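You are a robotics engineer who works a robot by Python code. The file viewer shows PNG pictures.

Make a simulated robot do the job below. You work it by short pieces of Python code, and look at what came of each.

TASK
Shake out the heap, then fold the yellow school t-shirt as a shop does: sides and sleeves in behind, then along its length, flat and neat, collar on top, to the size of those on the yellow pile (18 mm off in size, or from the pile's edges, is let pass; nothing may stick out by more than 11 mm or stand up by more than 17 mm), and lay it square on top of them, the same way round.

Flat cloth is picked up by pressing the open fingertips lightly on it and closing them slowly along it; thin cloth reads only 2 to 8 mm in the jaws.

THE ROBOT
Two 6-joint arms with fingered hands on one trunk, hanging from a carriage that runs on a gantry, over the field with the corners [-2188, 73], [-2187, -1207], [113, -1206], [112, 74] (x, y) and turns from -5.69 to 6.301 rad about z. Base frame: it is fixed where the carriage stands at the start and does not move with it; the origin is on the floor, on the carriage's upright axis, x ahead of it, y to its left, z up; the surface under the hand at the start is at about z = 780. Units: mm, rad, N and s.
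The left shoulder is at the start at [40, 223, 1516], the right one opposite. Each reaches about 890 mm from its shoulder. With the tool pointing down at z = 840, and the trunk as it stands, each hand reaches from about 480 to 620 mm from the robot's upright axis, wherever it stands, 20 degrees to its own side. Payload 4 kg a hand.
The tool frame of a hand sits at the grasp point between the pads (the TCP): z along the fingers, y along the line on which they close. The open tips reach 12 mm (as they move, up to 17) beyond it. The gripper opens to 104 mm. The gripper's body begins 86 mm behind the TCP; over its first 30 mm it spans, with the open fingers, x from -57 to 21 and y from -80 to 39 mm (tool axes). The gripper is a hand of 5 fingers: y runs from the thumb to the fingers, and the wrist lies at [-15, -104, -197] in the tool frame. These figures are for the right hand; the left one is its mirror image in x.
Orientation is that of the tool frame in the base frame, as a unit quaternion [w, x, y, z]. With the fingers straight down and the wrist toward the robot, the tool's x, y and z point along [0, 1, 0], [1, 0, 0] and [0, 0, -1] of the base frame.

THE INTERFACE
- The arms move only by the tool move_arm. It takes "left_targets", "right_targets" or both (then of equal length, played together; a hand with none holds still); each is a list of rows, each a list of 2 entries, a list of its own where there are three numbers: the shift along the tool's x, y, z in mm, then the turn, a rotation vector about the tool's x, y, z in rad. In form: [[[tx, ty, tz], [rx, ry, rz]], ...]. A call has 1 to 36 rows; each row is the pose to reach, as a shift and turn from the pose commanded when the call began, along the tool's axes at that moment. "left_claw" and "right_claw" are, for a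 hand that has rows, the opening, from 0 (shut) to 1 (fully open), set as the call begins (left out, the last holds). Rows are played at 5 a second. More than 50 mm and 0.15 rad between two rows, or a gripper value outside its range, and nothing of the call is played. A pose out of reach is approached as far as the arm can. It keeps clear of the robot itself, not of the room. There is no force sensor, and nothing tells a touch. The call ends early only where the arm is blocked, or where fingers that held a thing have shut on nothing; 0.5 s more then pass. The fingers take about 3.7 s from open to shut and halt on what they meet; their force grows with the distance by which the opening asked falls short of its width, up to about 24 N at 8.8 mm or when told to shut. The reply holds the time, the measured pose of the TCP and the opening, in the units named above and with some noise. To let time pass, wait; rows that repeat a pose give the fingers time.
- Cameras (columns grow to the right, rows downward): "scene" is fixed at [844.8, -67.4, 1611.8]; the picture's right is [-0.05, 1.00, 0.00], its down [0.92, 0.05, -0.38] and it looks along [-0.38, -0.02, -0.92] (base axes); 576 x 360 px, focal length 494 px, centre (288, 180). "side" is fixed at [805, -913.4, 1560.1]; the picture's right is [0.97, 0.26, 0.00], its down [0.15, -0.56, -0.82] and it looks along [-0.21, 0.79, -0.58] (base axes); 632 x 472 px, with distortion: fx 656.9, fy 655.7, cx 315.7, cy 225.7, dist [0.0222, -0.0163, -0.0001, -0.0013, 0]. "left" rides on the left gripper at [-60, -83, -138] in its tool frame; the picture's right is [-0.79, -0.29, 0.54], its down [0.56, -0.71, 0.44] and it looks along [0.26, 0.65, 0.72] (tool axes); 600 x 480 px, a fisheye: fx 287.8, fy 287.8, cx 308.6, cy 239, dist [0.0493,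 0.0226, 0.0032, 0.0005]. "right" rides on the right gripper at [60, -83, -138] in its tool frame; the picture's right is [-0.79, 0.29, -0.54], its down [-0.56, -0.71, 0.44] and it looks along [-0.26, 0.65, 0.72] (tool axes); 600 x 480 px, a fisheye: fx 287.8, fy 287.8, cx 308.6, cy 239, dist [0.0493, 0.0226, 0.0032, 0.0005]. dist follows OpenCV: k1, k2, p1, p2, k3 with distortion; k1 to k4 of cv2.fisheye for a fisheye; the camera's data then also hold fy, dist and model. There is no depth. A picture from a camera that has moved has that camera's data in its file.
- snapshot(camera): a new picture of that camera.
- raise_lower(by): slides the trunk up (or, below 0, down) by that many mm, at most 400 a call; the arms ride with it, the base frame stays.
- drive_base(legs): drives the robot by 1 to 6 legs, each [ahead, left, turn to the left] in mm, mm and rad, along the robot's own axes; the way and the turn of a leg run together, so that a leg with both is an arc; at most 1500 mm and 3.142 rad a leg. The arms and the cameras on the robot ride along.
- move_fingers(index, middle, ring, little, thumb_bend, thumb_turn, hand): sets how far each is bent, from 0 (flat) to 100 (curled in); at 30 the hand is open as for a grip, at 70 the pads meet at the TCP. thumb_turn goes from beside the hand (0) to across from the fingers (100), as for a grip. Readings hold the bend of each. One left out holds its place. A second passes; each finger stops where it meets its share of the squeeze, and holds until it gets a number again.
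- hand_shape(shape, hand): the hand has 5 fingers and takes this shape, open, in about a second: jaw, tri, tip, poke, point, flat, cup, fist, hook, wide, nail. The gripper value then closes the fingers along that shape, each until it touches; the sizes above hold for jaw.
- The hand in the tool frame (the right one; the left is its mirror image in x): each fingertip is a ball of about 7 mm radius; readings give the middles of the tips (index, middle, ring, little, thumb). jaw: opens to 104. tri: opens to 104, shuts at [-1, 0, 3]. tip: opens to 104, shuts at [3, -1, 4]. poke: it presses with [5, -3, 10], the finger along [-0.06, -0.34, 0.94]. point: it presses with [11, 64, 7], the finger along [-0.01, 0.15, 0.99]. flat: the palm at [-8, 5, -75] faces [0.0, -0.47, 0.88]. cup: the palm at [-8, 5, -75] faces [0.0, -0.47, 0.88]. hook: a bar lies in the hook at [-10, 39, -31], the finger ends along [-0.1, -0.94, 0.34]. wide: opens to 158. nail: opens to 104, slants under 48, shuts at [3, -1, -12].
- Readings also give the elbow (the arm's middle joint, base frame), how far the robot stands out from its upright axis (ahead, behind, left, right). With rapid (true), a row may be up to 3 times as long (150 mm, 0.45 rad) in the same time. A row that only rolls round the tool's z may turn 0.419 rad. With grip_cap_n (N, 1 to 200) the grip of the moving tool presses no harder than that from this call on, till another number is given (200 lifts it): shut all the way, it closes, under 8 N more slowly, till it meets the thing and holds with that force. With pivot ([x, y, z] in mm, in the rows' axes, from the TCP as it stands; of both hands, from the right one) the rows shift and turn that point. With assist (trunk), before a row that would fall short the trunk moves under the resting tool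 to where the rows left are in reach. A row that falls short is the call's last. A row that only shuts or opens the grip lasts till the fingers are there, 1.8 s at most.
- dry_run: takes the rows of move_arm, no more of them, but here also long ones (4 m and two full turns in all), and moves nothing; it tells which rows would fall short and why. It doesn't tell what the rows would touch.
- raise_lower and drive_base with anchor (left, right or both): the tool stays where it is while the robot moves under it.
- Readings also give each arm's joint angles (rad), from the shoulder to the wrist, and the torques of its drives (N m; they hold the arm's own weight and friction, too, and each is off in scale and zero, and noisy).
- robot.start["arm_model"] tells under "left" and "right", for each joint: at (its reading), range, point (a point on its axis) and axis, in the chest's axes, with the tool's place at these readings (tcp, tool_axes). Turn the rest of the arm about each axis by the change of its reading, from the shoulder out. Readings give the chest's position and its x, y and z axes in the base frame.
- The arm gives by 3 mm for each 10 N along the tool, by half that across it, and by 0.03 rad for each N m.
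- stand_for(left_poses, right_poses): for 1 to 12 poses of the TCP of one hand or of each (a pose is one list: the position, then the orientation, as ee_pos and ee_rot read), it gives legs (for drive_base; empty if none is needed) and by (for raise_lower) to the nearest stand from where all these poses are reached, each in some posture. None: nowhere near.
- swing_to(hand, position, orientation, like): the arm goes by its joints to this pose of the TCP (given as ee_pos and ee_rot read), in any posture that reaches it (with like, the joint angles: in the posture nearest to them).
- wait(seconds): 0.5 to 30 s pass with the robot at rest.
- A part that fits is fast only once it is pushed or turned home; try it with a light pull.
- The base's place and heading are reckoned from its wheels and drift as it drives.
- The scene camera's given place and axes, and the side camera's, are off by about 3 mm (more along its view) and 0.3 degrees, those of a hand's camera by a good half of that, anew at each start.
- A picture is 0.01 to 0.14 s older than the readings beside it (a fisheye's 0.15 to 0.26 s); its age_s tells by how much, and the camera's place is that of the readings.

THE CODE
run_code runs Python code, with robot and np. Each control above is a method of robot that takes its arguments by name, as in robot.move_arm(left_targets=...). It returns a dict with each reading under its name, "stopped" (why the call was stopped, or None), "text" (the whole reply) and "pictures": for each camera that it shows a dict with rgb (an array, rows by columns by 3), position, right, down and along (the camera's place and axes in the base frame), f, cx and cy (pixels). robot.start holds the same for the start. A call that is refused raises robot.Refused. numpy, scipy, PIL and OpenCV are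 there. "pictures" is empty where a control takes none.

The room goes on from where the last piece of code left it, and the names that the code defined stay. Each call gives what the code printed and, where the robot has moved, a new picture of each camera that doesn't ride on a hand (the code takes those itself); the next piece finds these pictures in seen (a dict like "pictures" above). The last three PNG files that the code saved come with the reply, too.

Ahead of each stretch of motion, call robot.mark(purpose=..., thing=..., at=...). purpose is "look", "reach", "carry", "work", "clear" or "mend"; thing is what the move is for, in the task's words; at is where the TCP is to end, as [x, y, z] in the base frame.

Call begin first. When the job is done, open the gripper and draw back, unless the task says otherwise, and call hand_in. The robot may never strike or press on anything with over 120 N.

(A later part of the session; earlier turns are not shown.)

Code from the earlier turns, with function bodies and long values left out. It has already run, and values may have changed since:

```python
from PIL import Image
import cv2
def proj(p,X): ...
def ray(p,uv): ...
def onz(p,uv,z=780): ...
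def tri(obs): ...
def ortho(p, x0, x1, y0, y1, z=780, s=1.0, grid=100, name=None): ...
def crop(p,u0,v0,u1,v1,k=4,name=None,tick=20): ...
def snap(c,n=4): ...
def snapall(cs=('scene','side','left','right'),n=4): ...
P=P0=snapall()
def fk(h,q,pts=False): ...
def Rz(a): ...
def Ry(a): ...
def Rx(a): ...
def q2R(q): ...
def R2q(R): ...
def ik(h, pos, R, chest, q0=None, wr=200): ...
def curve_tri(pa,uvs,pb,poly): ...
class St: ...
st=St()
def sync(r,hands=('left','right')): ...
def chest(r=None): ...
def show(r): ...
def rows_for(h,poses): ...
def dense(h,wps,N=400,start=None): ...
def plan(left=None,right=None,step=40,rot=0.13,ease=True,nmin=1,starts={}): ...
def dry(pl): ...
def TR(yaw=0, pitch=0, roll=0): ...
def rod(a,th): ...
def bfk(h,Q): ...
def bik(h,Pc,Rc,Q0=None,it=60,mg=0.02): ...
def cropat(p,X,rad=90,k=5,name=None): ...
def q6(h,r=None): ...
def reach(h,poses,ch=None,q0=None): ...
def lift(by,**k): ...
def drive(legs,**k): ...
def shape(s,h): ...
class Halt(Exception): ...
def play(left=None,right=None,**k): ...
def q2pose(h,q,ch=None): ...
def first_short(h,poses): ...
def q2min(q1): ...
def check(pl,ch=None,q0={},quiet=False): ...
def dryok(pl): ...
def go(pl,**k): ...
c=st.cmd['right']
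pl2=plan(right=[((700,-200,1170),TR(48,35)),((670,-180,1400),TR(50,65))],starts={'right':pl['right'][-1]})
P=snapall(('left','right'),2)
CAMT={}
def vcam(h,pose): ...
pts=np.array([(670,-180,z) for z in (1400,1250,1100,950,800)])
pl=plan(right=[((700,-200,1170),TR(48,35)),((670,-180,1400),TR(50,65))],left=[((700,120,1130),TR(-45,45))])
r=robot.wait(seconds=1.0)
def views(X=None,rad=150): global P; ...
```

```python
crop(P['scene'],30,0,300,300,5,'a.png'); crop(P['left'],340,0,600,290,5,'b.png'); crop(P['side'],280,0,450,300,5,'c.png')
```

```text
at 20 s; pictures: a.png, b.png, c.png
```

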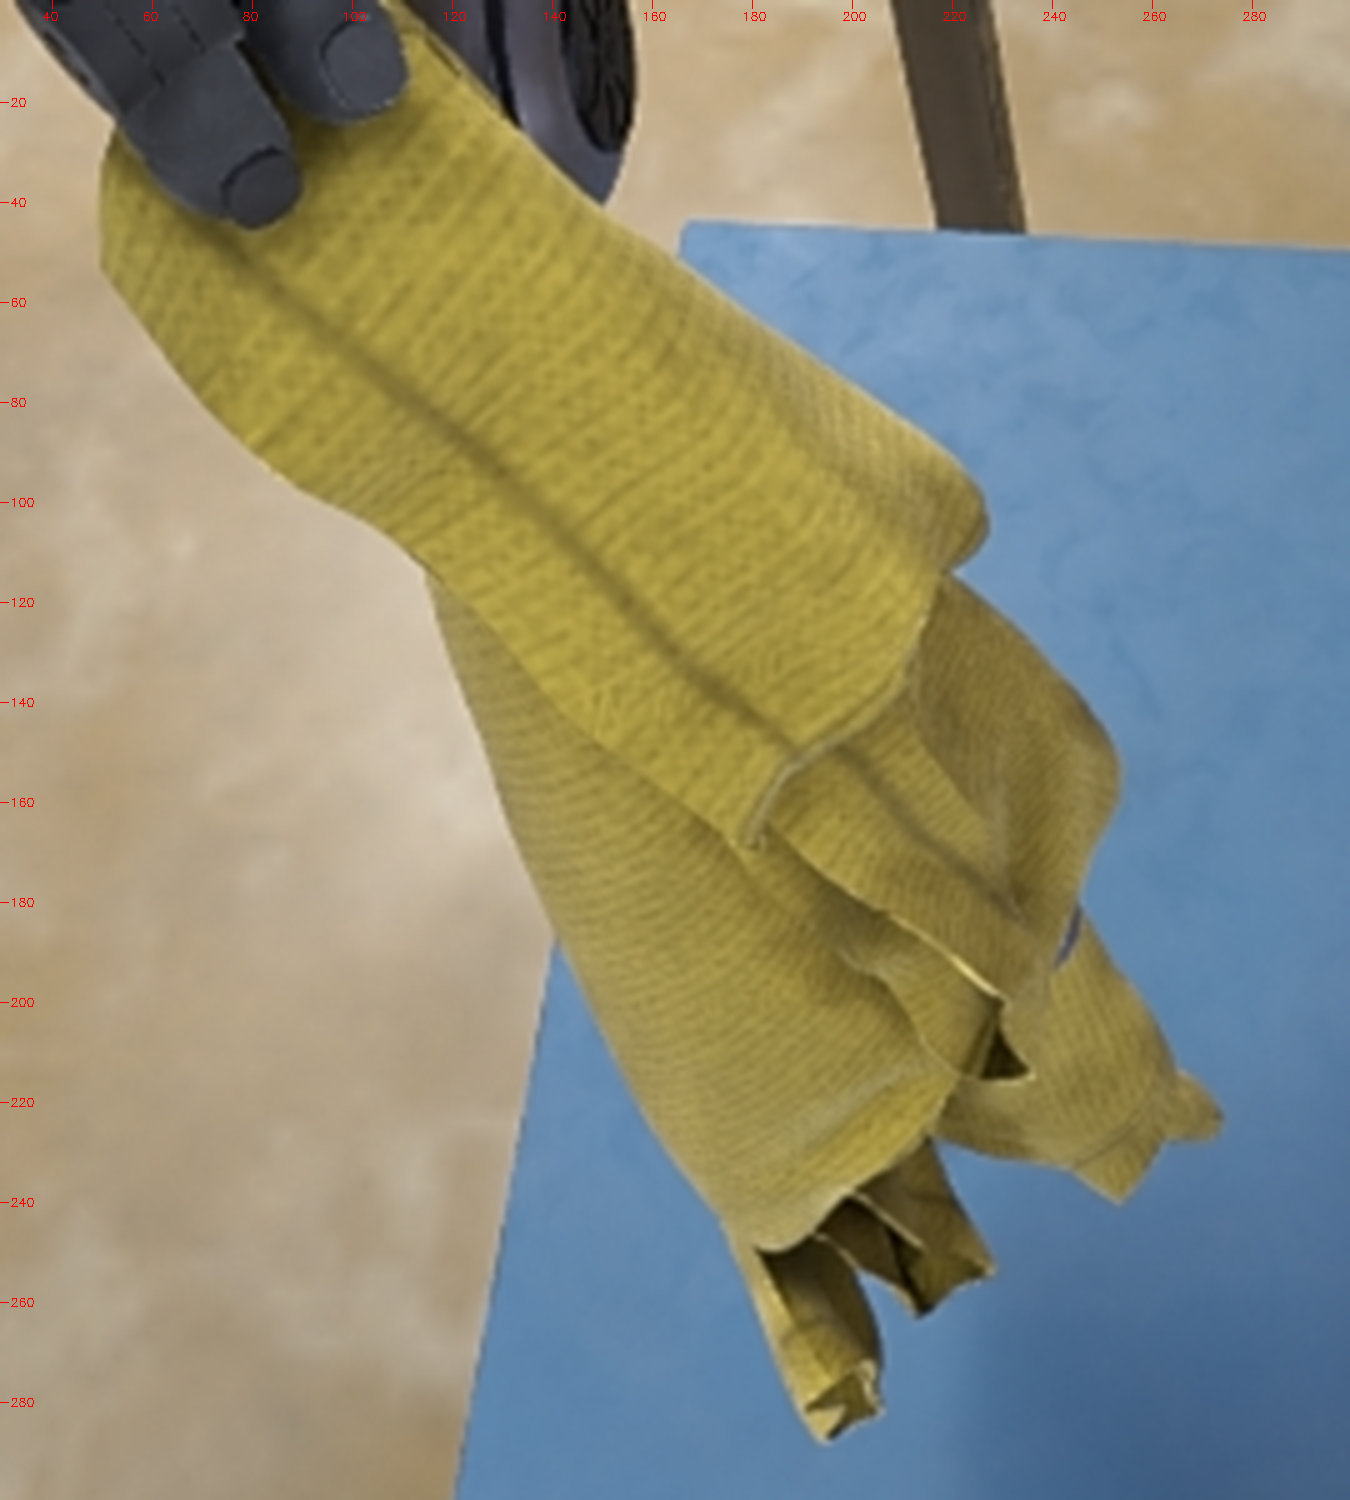

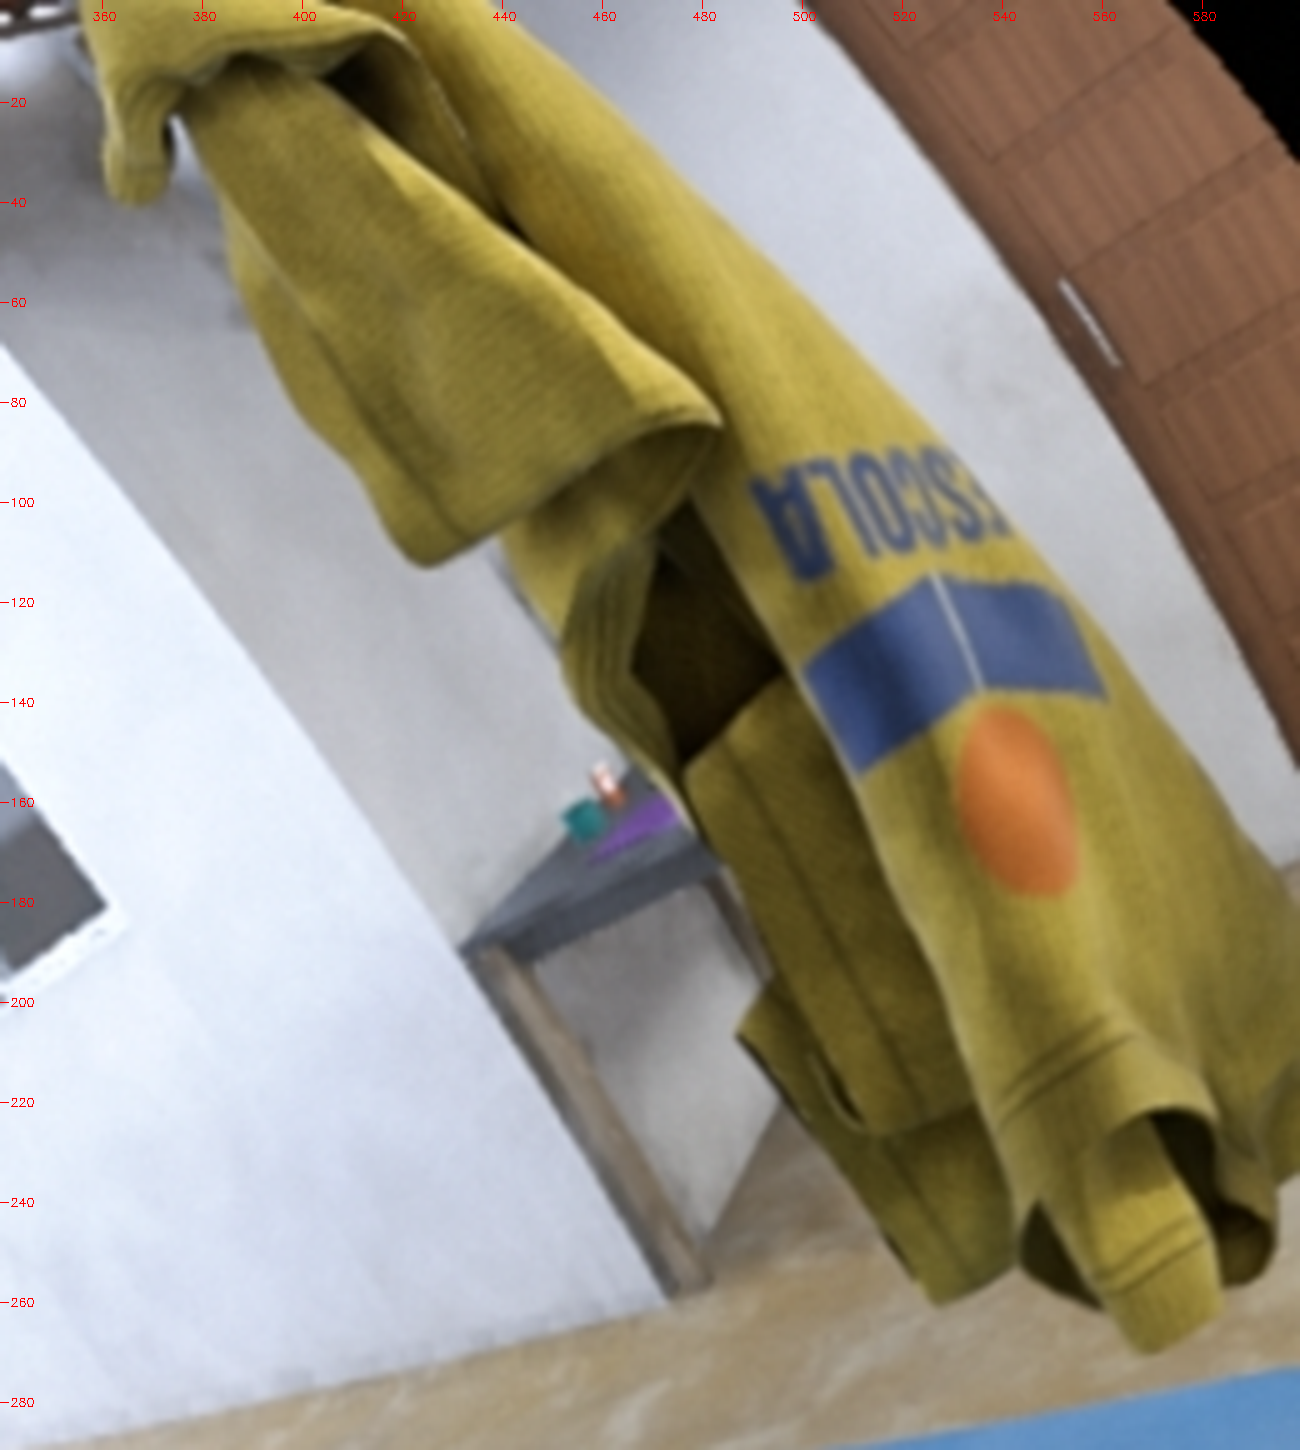

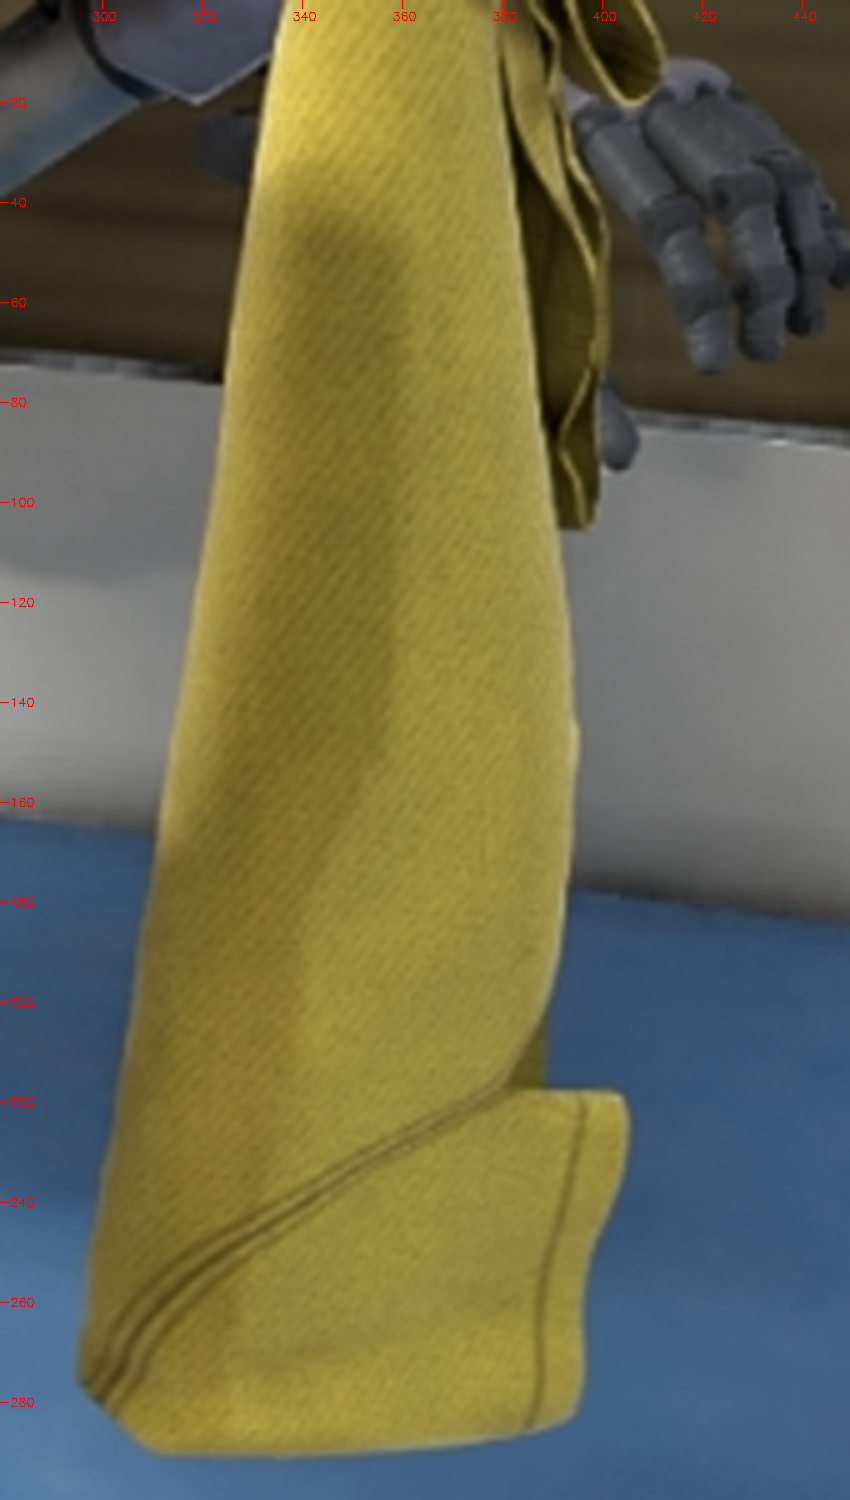

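```python
S,D,L=P['scene'],P['side'],P['left']
print('upper corner',tri([(S,(180,168)),(D,(405,20)),(L,(367,39))]))
print('lower corner',tri([(S,(234,215)),(D,(397,104)),(L,(425,112))]))
print('lower seam bend',tri([(S,(253,156)),(L,(483,85))]))
print('upper seam bend',tri([(S,(227,105)),(L,(418,6))]))
print('sleeve a',tri([(S,(194,287)),(D,(395,282)),(L,(527,260))]),tri([(D,(404,219)),(L,(487,206))]))
print('neck',tri([(S,(253,240)),(L,(570,270))]))
def feas(h,Pc,Rc,seed=[0.5,-0.1,1.0,0,-0.9,0]):
    Q,e,ps=bik(h,Pc,Rc,seed,it=50)
    return (e<2)&(Q[:,1]>q2min(Q[:,0])+0.005)&(np.abs(Q[:,4])>0.2),Q,ps
xs=np.arange(150,900,50);ys=np.arange(50,-301,-25)
X,Y=np.meshgrid(xs,ys)
for dz in [-570,-480,-380]:
    blocks=[]
    for yw,pt,rl in [(0,0,0),(20,0,0),(45,0,0),(70,0,0),(90,0,0),(0,0,25),(20,0,25),(45,0,25),(45,20,0)]:
        Pc=np.c_[X.ravel(),Y.ravel(),np.full(X.size,dz)].astype(float)
        ok,Q,_=feas('right',Pc,np.tile(TR(yw,pt,rl),(len(Pc),1,1)))
        c=np.where(ok,'#','.').reshape(X.shape)
        blocks.append([('y%d p%d r%d'%(yw,pt,rl)).ljust(len(xs))]+[''.join(r) for r in c])
    print('right hand dz',dz,'x 150..850')
    for i,l in enumerate(zip(*blocks)):
        print(('%5d'%ys[i-1] if i else '     '),' '.join(l))
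print(TR(0,0,25))
```

```text
upper corner (array([ 713.6, -145.3, 1311.8]), [2.2, 3.2, 1.4])
lower corner (array([ 706.3, -122.6, 1193.9]), [1.9, 1.2, 1.5])
lower seam bend (array([ 635.6, -113.1, 1176.9]), [5.7, 5.7])
upper seam bend (array([ 640. , -125.4, 1280.5]), [6.6, 6.6])
sleeve a (array([ 727.8, -193. ,  945.6]), [6.7, 8.1, 8.8]) (array([ 731. , -170.9, 1048.4]), [2.9, 2.9])
neck (array([ 654.8, -129. ,  945.6]), [8.0, 8.0])
right hand dz -570 x 150..850
      y0 p0 r0        y20 p0 r0       y45 p0 r0       y70 p0 r0       y90 p0 r0       y0 p0 r25       y20 p0 r25      y45 p0 r25      y45 p20 r0     
   50 ............... ............... ............... ............... ............... ............... ............... ........#...... ...............
   25 ............... ............... ............... ............... ........#...... ............... ............... ........#...... ..........#....
    0 ............... ............... ............... ............... ........#...... ..........#.... .........#..... ........#...... ..........#....
  -25 ............... ..........#.... ............... .........#..... ........#...... ..........#.... .........#..... .......##...... .........##....
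  -50 ............... ..........#.... .........#..... ........##..... ........#...... ..........#.... ........##..... ......###...... .........##....
  -75 ............... ..........#.... .........#..... ........##..... .......##...... .........##.... .......###..... ...######...... ......#####....
 -100 ..........#.... ..........#.... ........###.... ......####..... .....####...... ........###.... ...#######..... #########...... ###########....
 -125 ..........#.... .........##.... .......####.... ...#######..... ..#######...... ......#####.... ##########..... #########...... ###########....
 -150 ..........#.... .........##.... ...########.... ##########..... #########...... ###########.... ##########..... #########...... ###########....
 -175 .........##.... ......#####.... ###########.... ##########..... #########...... ###########.... ##########..... #########...... ###########....
 -200 .......####.... ###########.... ###########.... ##########..... #########...... ###########.... ##########..... #########...... ###########....
 -225 ....#######.... ###########.... ##########..... ##########..... #########...... ###########.... ##########..... #########...... ###########....
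 -250 ###########.... ###########.... ##########..... #########...... #########...... ###########.... ##########..... #########...... ##########.....
 -275 ###########.... ###########.... ##########..... #########...... #########...... ###########.... ##########..... ########....... ##########.....
 -300 ###########.... ###########.... ##########..... #########...... ########....... ###########.... ##########..... ########....... ##########.....
right hand dz -480 x 150..850
      y0 p0 r0        y20 p0 r0       y45 p0 r0       y70 p0 r0       y90 p0 r0       y0 p0 r25       y20 p0 r25      y45 p0 r25      y45 p20 r0     
   50 ............... ............... ............... ............... .........#..... ...........#... ............... .........#..... ...........#...
   25 ............... ............... ............... ............... .........#..... ...........#... ..........#.... .........#..... ...........#...
    0 ............... ...........#... ............... ..........#.... .........#..... ...........#... ..........#.... .........#..... ...........#...
  -25 ...........#... ...........#... ..........#.... .........##.... .........#..... ...........#... ..........#.... ........##..... ..........##...
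  -50 ...........#... ...........#... ..........#.... .........##.... ........##..... ...........#... .........##.... .......###..... ..........##...
  -75 ...........#... ...........#... ..........#.... ........###.... ........##..... ..........##... ........###.... ......####..... .........###...
 -100 ...........#... ..........##... .........###... ........###.... .......###..... .........###... ......#####.... .#########..... ......######...
 -125 ...........#... ..........##... ........####... .....######.... ....######..... ........####... ###########.... ##########..... ############...
 -150 ..........##... .........###... ......######... .##########.... ##########..... ....########... ###########.... ##########..... ############...
 -175 ..........##... ........####... .###########... .##########.... ##########..... ############... ###########.... ##########..... ############...
 -200 .........###... .....#######... .###########... .##########.... ##########..... ############... ###########.... ##########..... ############...
 -225 ......######... .###########... .##########.... ###########.... ##########..... ############... ###########.... ##########..... .###########...
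 -250 ############... ############... ###########.... ###########.... ##########..... .###########... ###########.... ##########..... .###########...
 -275 ############... ############... ###########.... ##########..... ##########..... .###########... .##########.... ##########..... ..#########....
 -300 ############... .###########... .##########.... .#########..... ##########..... .###########... .##########.... .########...... ...########....
right hand dz -380 x 150..850
      y0 p0 r0        y20 p0 r0       y45 p0 r0       y70 p0 r0       y90 p0 r0       y0 p0 r25       y20 p0 r25      y45 p0 r25      y45 p20 r0     
   50 ............... ............... ............... ............... ............... ............... ...........#... ..........#.... ............#..
   25 ............... ............... ...........#... ..........#.... .........#..... ............#.. ...........#... .........##.... ............#..
    0 ............... ............... ...........#... ..........#.... .........##.... ............#.. ..........##... .........##.... ...........##..
  -25 ............... ............... ...........#... ..........#.... .........##.... ...........##.. ..........##... ........###.... ...........##..
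  -50 ............#.. ...........##.. ..........##... .........##.... ........###.... ...........##.. .........###... ........###.... ..........###..
  -75 ............#.. ...........##.. ..........##... .........##.... ........###.... ..........###.. .........###... .......####.... .........####..
 -100 ...........##.. ...........##.. .........###... ........####... ........###.... ..........###.. ........####... ....#######.... ........#####..
 -125 ...........##.. ..........###.. .........###... .......#####... ........###.... .........####.. ....########... ...########.... ....#########..
 -150 ...........##.. .........####.. .......#####... ......######... ........###.... ......#######.. ....########... ...########.... ....#########..
 -175 ..........###.. ........#####.. ....########... ....#######.... ........###.... ....#########.. ....########... ...########.... ....#########..
 -200 .........####.. ......#######.. ....########... ....#######.... ...#....###.... ....#########.. ....########... ...########.... ....#########..
 -225 ........#####.. ....#########.. ....########... ....#######.... ...###..###.... ....#########.. ....########... ...########.... ....#########..
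 -250 ....#########.. ....#########.. ....########... ...########.... ...########.... ....#########.. ...#########... ...########.... ...##########..
 -275 ....#########.. ....#########.. ....########... ...########.... ...#######..... ...##########.. ....########... ...#######..... ....########...
 -300 ....#########.. ....#########.. ....########... ....#######.... ...#######..... ....#########.. ....########... ...#######..... .....#######...
[[ 0.     1.     0.   ]
 [ 0.906  0.     0.423]
 [ 0.423  0.    -0.906]]
at 20 s; pictures: none, as the robot has not moved
```

```python
def HS(h,az,el=0,spin=0):
    # sideways pinch: tool z at azimuth az, elevation el; index finger uppermost; spin about tool z
    a=np.radians(az);e=np.radians(el)
    z=np.array([np.cos(a)*np.cos(e),np.sin(a)*np.cos(e),np.sin(e)])
    y=np.array([-np.sin(a),np.cos(a),0])*(1 if h=='left' else -1)
    return np.c_[np.cross(y,z),y,z]@Rz(np.radians(spin))
def feasw(h,poses,ch=None,q0=None):
    ch=ch or chest(); C=Rz(ch[3])
    Pc=np.array([C.T@(np.array(p,float)-ch[:3]) for p,R in poses]);Rc=np.array([C.T@R for p,R in poses])
    ok,Q,ps=feas(h,Pc,Rc,q6(h) if q0 is None else q0)
    return ok,Q,ps@C.T+np.array(ch[:3])
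for tgt in [(688,-120,1210),(650,-110,1210)]:
    o=[(az,el) for az in (-100,-115,-130,-145,-160) for el in (-30,-15,0,15,30)]
    ok,Q,ps=feasw('left',[(tgt,HS('left',*a)) for a in o])
    for a,k,q,p in zip(o,ok,Q,ps):
        if k: print(tgt,a,q.round(2),p[2].round(0))
o=[(y,p,x) for y in (65,80,95,110) for p in (65,) for x in (670,630)]
ok,Q,ps=feasw('right',[((x,-180,1400),TR(y,p)) for y,p,x in o])
for a,k,q in zip(o,ok,Q): print(a,k,q.round(2))
```

```text
(688, -120, 1210) (-100, -30) [ 0.66 -0.28  1.89  0.63 -1.7   0.67] [ 379.   16. 1088.]
(688, -120, 1210) (-100, -15) [ 0.57 -0.19  1.9   0.88 -1.49  0.78] [ 359.   46. 1062.]
(688, -120, 1210) (-100, 0) [ 0.48 -0.14  1.87  1.09 -1.28  0.82] [ 337.   63. 1043.]
(688, -120, 1210) (-100, 15) [ 0.41 -0.13  1.82  1.32 -1.09  0.79] [ 316.   68. 1030.]
(688, -120, 1210) (-100, 30) [ 0.36 -0.14  1.74  1.57 -0.94  0.7 ] [ 300.   65. 1022.]
(688, -120, 1210) (-115, -30) [ 0.77 -0.16  1.71  0.94 -1.75  0.58] [ 410.   56. 1107.]
(688, -120, 1210) (-115, -15) [ 0.7  -0.09  1.68  1.18 -1.57  0.66] [ 396.   82. 1088.]
(688, -120, 1210) (-115, 0) [ 0.63 -0.05  1.63  1.39 -1.41  0.7 ] [ 379.   96. 1071.]
(688, -120, 1210) (-115, 15) [ 0.56 -0.04  1.58  1.59 -1.27  0.7 ] [ 362.   99. 1056.]
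(688, -120, 1210) (-115, 30) [ 0.5  -0.06  1.52  1.79 -1.15  0.67] [ 345.   92. 1045.]
(688, -120, 1210) (-130, -30) [ 0.9  -0.11  1.45  1.14 -1.83  0.41] [ 440.   73. 1142.]
(688, -120, 1210) (-130, -15) [ 0.86 -0.06  1.37  1.37 -1.71  0.49] [ 433.   93. 1129.]
(688, -120, 1210) (-130, 0) [ 0.81 -0.03  1.31  1.57 -1.61  0.54] [ 422.  103. 1115.]
(688, -120, 1210) (-130, 15) [ 0.75 -0.02  1.25  1.76 -1.51  0.59] [ 409.  106. 1099.]
(688, -120, 1210) (-130, 30) [ 0.68 -0.03  1.22  1.93 -1.41  0.63] [ 392.  101. 1082.]
(688, -120, 1210) (-145, -30) [ 1.07 -0.11  1.1   1.25 -1.94  0.18] [ 468.   73. 1195.]
(688, -120, 1210) (-145, -15) [ 1.07 -0.07  0.95  1.45 -1.88  0.25] [ 469.   88. 1194.]
(688, -120, 1210) (-145, 0) [ 1.06 -0.05  0.82  1.63 -1.84  0.32] [ 468.   96. 1189.]
(688, -120, 1210) (-145, 15) [ 1.02 -0.04  0.74  1.81 -1.79  0.41] [ 461.   99. 1176.]
(688, -120, 1210) (-145, 30) [ 0.93 -0.04  0.76  1.98 -1.71  0.53] [ 446.   97. 1149.]
(650, -110, 1210) (-100, -15) [ 0.48 -0.19  2.05  0.88 -1.55  0.83] [ 336.   47. 1046.]
(650, -110, 1210) (-100, 0) [ 0.39 -0.13  2.02  1.09 -1.31  0.87] [ 309.   67. 1027.]
(650, -110, 1210) (-100, 15) [ 0.31 -0.12  1.97  1.3  -1.11  0.85] [ 285.   72. 1015.]
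(650, -110, 1210) (-100, 30) [ 0.25 -0.14  1.9   1.54 -0.95  0.76] [ 266.   66. 1008.]
(650, -110, 1210) (-115, -30) [ 0.68 -0.16  1.88  0.96 -1.81  0.65] [ 390.   58. 1086.]
(650, -110, 1210) (-115, -15) [ 0.6  -0.07  1.85  1.2  -1.61  0.74] [ 372.   88. 1065.]
(650, -110, 1210) (-115, 0) [ 0.52 -0.03  1.81  1.4  -1.42  0.77] [ 351.  103. 1049.]
(650, -110, 1210) (-115, 15) [ 0.45 -0.02  1.76  1.59 -1.27  0.77] [ 331.  105. 1035.]
(650, -110, 1210) (-115, 30) [ 0.39 -0.04  1.7   1.77 -1.14  0.74] [ 311.   97. 1024.]
(650, -110, 1210) (-130, -30) [ 0.8  -0.1   1.66  1.18 -1.88  0.51] [ 419.   77. 1114.]
(650, -110, 1210) (-130, -15) [ 0.74 -0.04  1.59  1.41 -1.74  0.59] [ 408.   99. 1099.]
(650, -110, 1210) (-130, 0) [ 0.68 -0.    1.53  1.6  -1.61  0.64] [ 394.  111. 1084.]
(650, -110, 1210) (-130, 15) [ 0.62  0.    1.48  1.77 -1.5   0.68] [ 377.  113. 1068.]
(650, -110, 1210) (-130, 30) [ 0.54 -0.02  1.45  1.93 -1.39  0.72] [ 357.  107. 1052.]
(650, -110, 1210) (-145, -15) [ 0.91 -0.05  1.27  1.51 -1.91  0.42] [ 443.   94. 1145.]
(650, -110, 1210) (-145, 0) [ 0.87 -0.03  1.18  1.69 -1.84  0.5 ] [ 435.  102. 1133.]
(650, -110, 1210) (-145, 15) [ 0.81 -0.02  1.14  1.86 -1.75  0.59] [ 423.  105. 1115.]
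(650, -110, 1210) (-145, 30) [ 0.72 -0.03  1.13  2.01 -1.66  0.69] [ 404.  102. 1094.]
(650, -110, 1210) (-160, 30) [ 0.99 -0.06  0.63  2.01 -1.96  0.58] [ 457.   90. 1168.]
(65, 65, 670) True [ 0.8   0.14  2.06  1.32 -1.19 -0.25]
(65, 65, 630) True [ 0.74  0.16  2.21  1.3  -1.19 -0.14]
(80, 65, 670) True [ 0.9   0.21  1.82  1.71 -1.26 -0.43]
(80, 65, 630) True [ 0.83  0.25  1.99  1.71 -1.21 -0.33]
(95, 65, 670) True [ 1.03  0.2   1.52  1.96 -1.46 -0.59]
(95, 65, 630) True [ 0.94  0.24  1.72  1.98 -1.39 -0.5 ]
(110, 65, 670) True [ 1.19  0.15  1.16  2.11 -1.72 -0.71]
(110, 65, 630) True [ 1.07  0.18  1.42  2.15 -1.63 -0.59]
at 20 s; pictures: none, as the robot has not moved
```

```python
robot.mark(purpose='reach',thing='second hem corner of the yellow t-shirt',at=[725,-55,1200])
shape('tri','left')
pl=plan(right=[((665,-180,1400),TR(80,65))],left=[((725,-55,1200),HS('left',-128,15))])
go(pl,lc=0.65)
robot.wait(seconds=1.0)
P6=views()
crop(P['scene'],100,60,400,340,4,'b.png'); crop(P['side'],280,0,500,200,5,'c.png')
```

```text
left tri [31.0, 30.0, 94.0, 93.0, 35.0, 98.0] [[-11.3, 55.7, 3.9], [10.0, 59.0, 4.0], [26.6, -7.2, -53.7], [42.4, -11.0, -57.4], [0.7, -59.0, 2.1]] 96.5
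left n 16 maxerr 0.0  body 0.49@15 lim 0.44 |q5| 0.97 dq 0.09 elb y<288 z>1061 wr y<281 z>1134 end [ 0.88  0.11  0.98  1.86 -1.57  0.45]
right n 16 maxerr 0.0  body 0.30@0 lim 0.29 |q5| 1.19 dq 0.06 elb y<-318 z>1100 wr y<-363 z>1389 end [ 0.89  0.22  1.84  1.71 -1.25 -0.42]
t 25.1 stopped None chest [ 112.5   -110.5   1331.2     -0.002]
  left [ 724.2  -54.1 1198.8] err [-0.8  0.9 -1.2] rot err 0.003 w 67.3 q [ 0.88  0.11  0.    0.97  1.86 -1.57  0.45] elb [435.0, 149.0, 1135.0]
  right [ 663.3 -180.2 1400.1] err [-1.7 -0.2  0.1] rot err 0.004 w 0.0 q [ 0.89  0.22  0.    1.85  1.71 -1.25 -0.42] elb [432.0, -410.0, 1143.0]
at 26 s; pictures: scene, side, a.png, b.png, c.png
```

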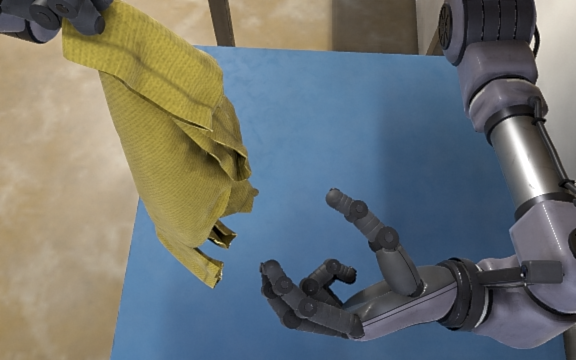

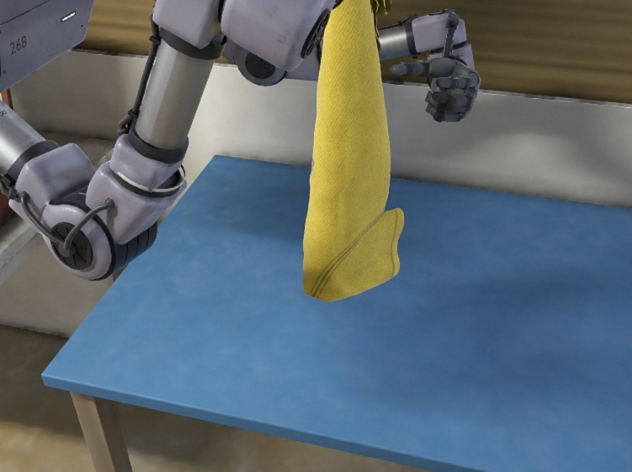

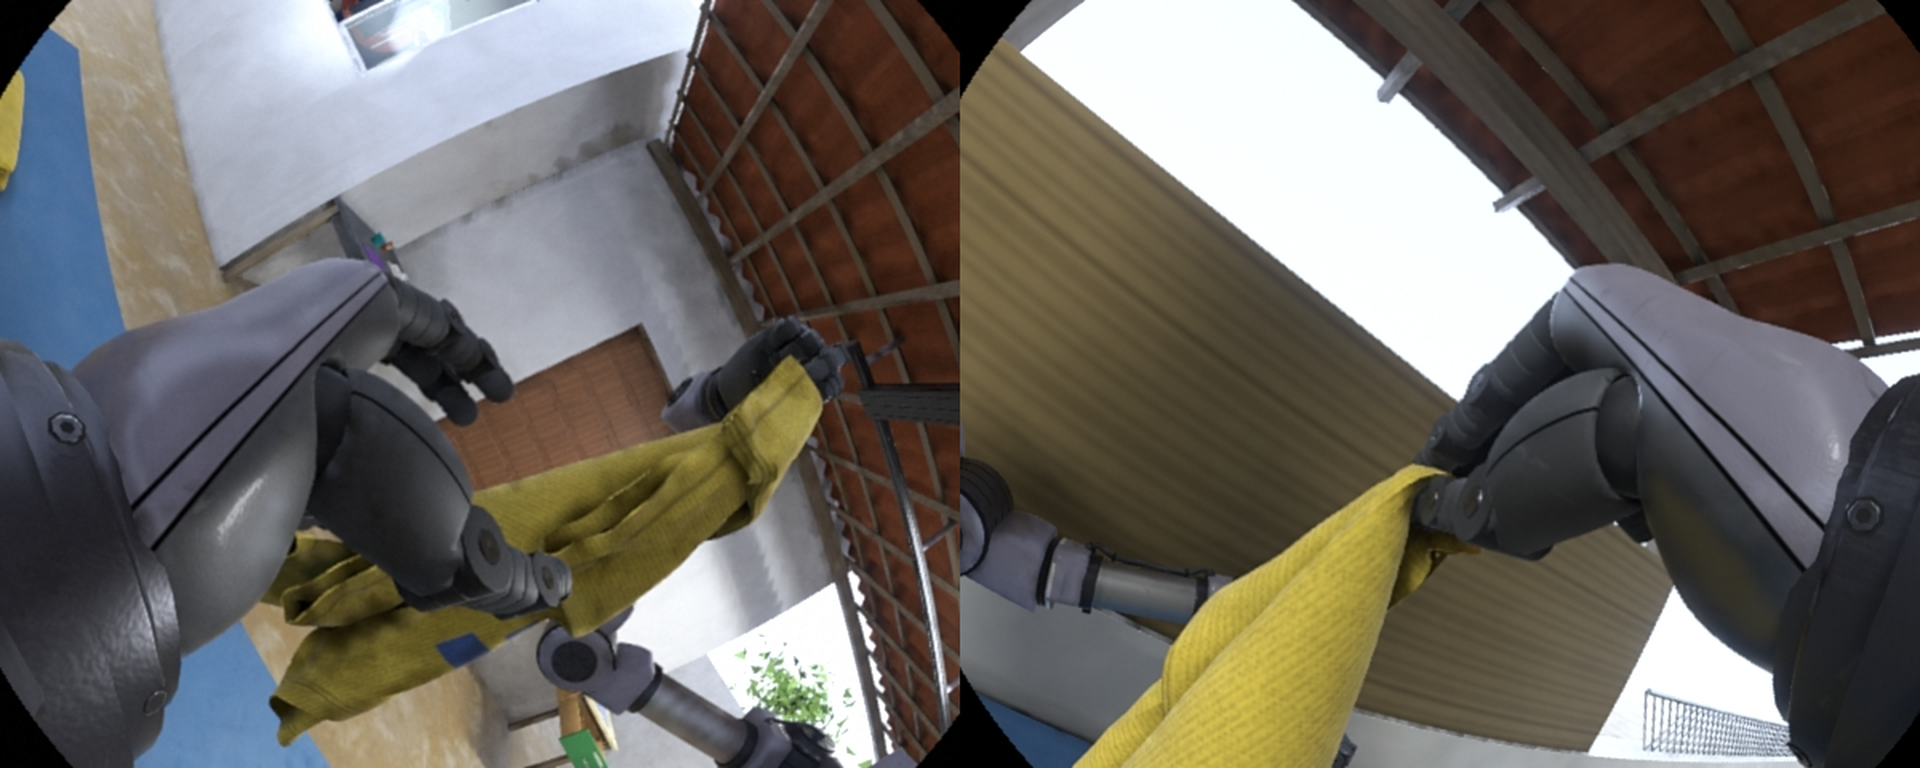

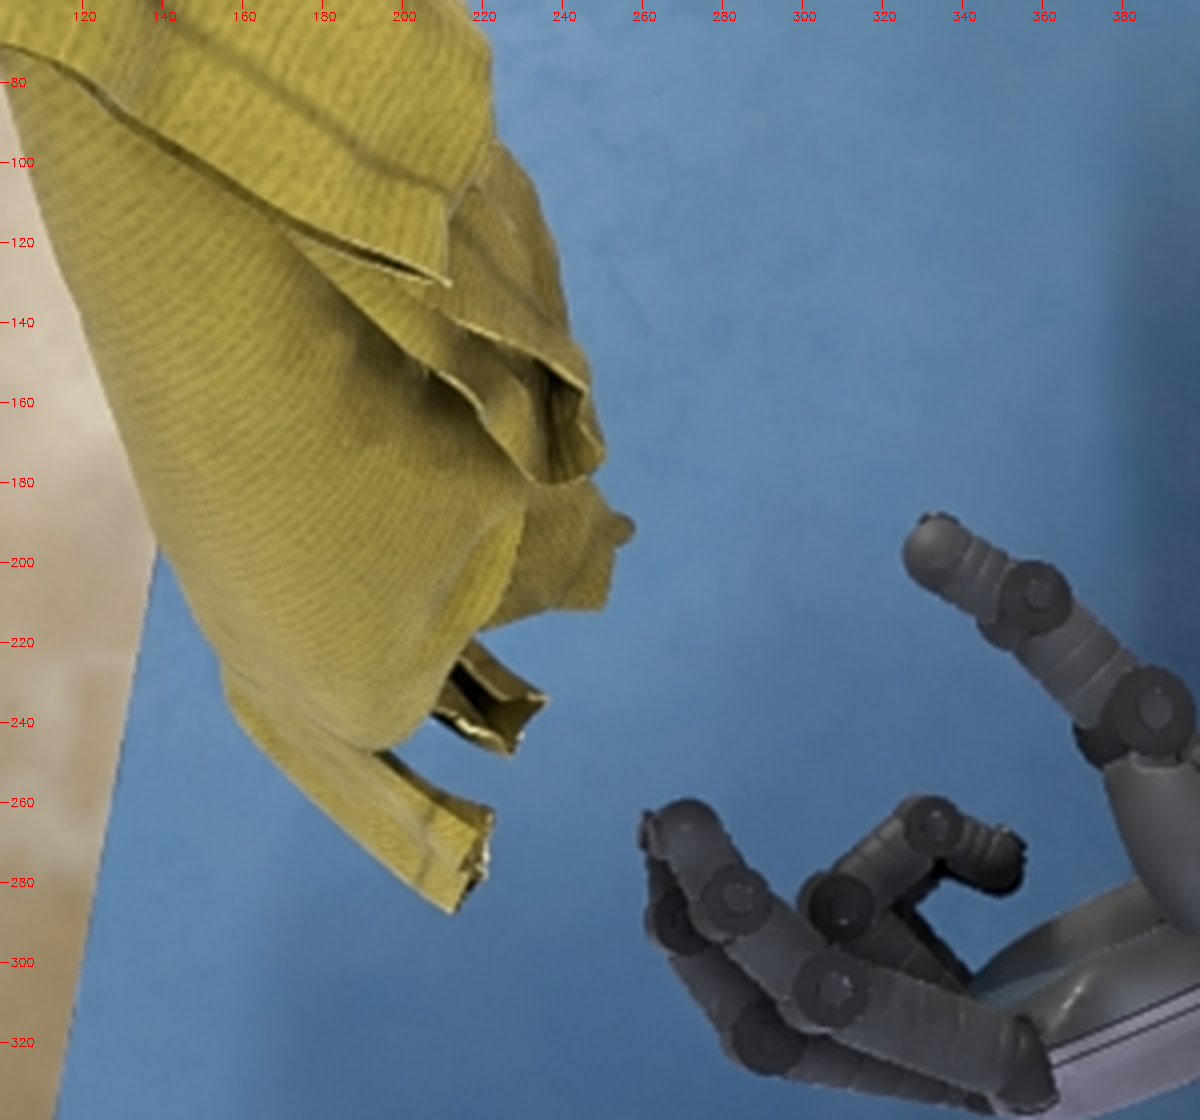

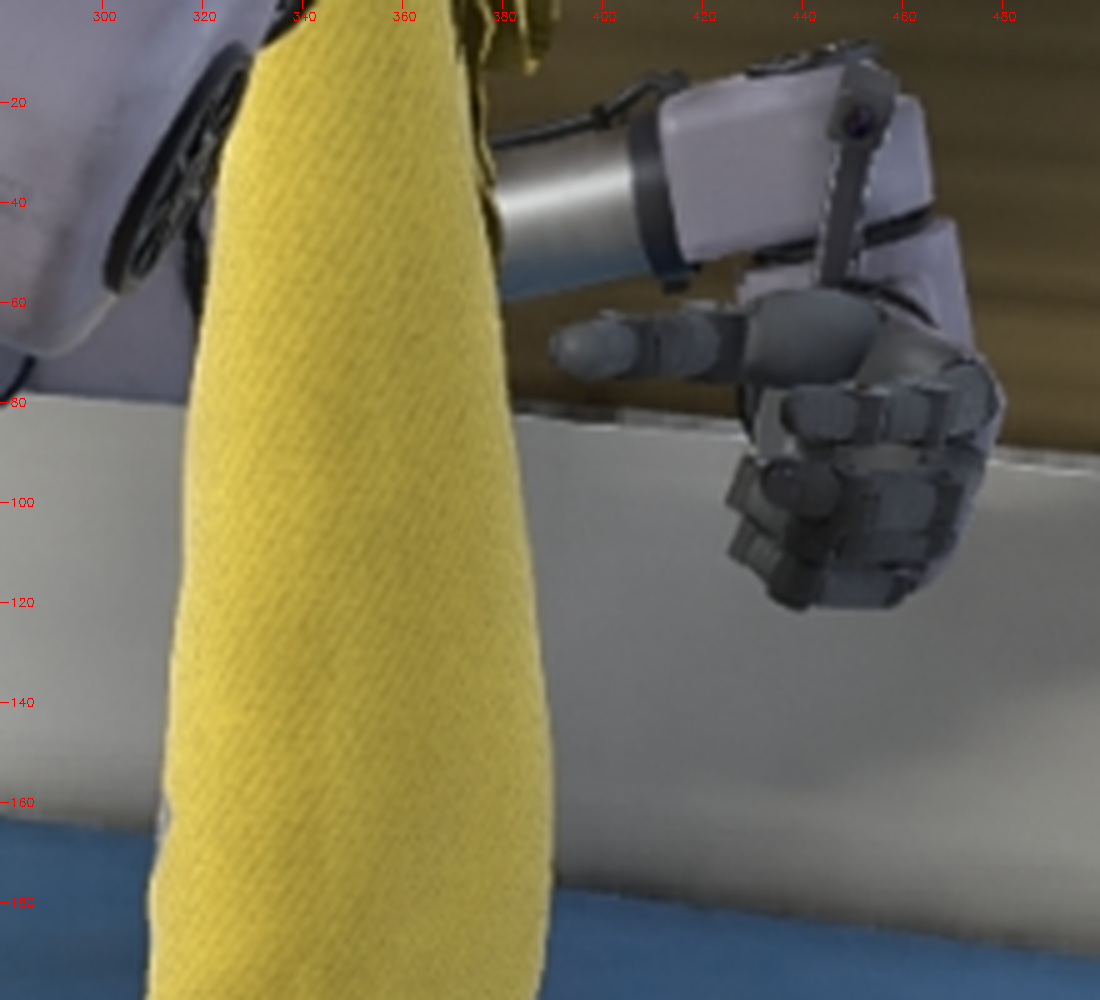

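```python
S,D,L=P['scene'],P['side'],P['left']
def overlay(p,pts,X,rad=70,k=6):
    u,v=proj(p,X); H,W=p['rgb'].shape[:2]
    u0=int(np.clip(u-rad,0,W-2*rad));v0=int(np.clip(v-rad,0,H-2*rad))
    im=crop(p,u0,v0,u0+2*rad,v0+2*rad,k).copy()
    for i,x in enumerate(pts):
        a=(proj(p,x)-[u0,v0]+.5)*k; cv2.circle(im,(int(a[0]),int(a[1])),5,(255,0,255),1); cv2.putText(im,str(i),(int(a[0])+6,int(a[1])),0,0.5,(255,0,255),1)
    return im
pts=[(667,-111,1194),(602,-138,1177),(650,-119,1213)]
Image.fromarray(np.hstack([overlay(p,pts,pts[2]) for p in (S,L)])).save('a.png')
print(proj(S,pts),proj(L,pts))
```

```text
[[250.339 172.947]
 [229.809 118.924]
 [241.46  146.791]] [[341.281 350.131]
 [351.159 402.834]
 [369.507 354.535]]
at 26 s; pictures: a.png
```

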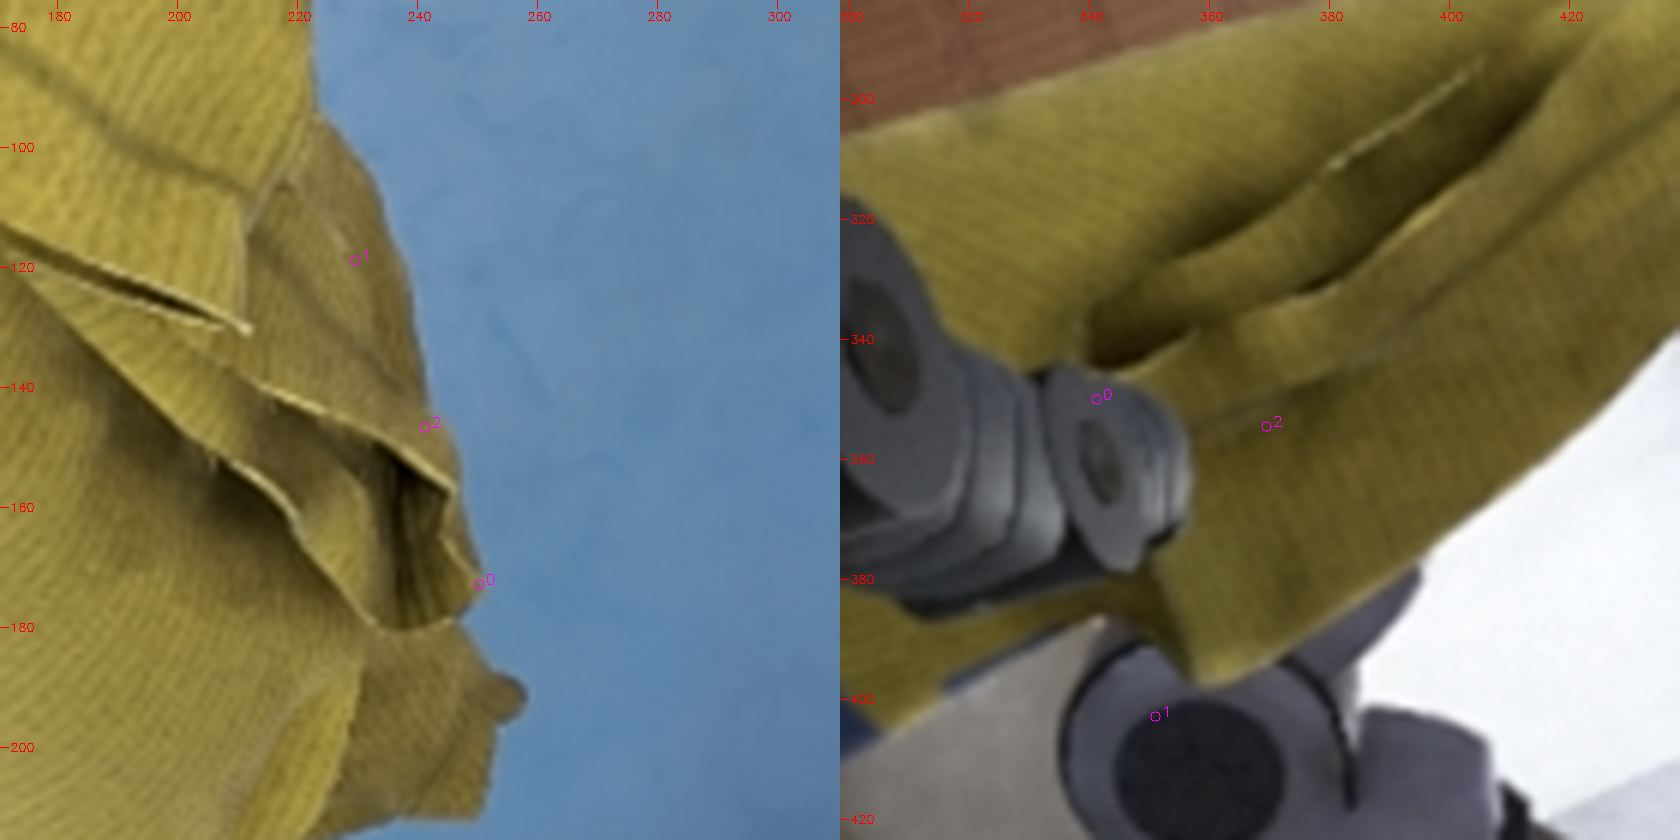

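```python
robot.mark(purpose='reach',thing='second hem corner of the yellow t-shirt',at=[652,-127,1212])
Rg=HS('left',-135,12)
pl=plan(left=[((700,-101,1210),Rg),((652,-127,1212),Rg)],step=18)
go(pl,lc=0.46)
Pa=snapall(('scene','left'),2)
r=play(left=[st.cmd['left']],lc=0); print(r['left_fingertips'],r['left_bend'])
Pb=snapall(('scene','left'),2)
X=(652,-127,1212)
Image.fromarray(np.vstack([np.hstack([cropat(Q[c],X,90,4) for c in Q]) for Q in (Pa,Pb)])).save('a.png')
```

```text
left n 8 maxerr 0.0  body 0.29@7 lim 0.36 |q5| 1.58 dq 0.10 elb y<143 z>1088 wr y<149 z>1138 end [ 0.7  -0.04  1.37  1.74 -1.59  0.64]
t 28.2 stopped None chest [ 112.6   -110.4   1331.2     -0.002]
  left [ 651.1 -125.4 1211.8] err [-0.9  1.6 -0.2] rot err 0.002 w 47.9 q [ 0.7  -0.04  0.    1.38  1.74 -1.59  0.64] elb [397.0, 99.0, 1087.0]
  right [ 663.4 -180.1 1400.1] err [-1.6 -0.1  0.1] rot err 0.004 w 0.0 q [ 0.89  0.22  0.    1.85  1.71 -1.25 -0.42] elb [432.0, -410.0, 1143.0]
t 31.1 stopped None chest [ 112.6   -110.4   1331.2     -0.002]
  left [ 651.4 -125.8 1211.3] err [-0.6  1.2 -0.7] rot err 0.002 w 0.0 q [ 0.7  -0.04  0.    1.37  1.74 -1.59  0.64] elb [397.0, 99.0, 1087.0]
  right [ 663.4 -180.1 1400. ] err [-1.6 -0.1  0. ] rot err 0.004 w 0.0 q [ 0.89  0.22  0.    1.85  1.71 -1.25 -0.42] elb [431.0, -409.0, 1143.0]
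[[-6.1, 2.6, 4.2], [10.3, 0.2, 3.7], [26.6, -7.2, -61.1], [42.6, -10.0, -66.1], [2.5, -10.0, 3.5]] [70.0, 71.0, 99.0, 100.0, 70.0, 100.0]
at 31 s; pictures: scene, side, a.png
```

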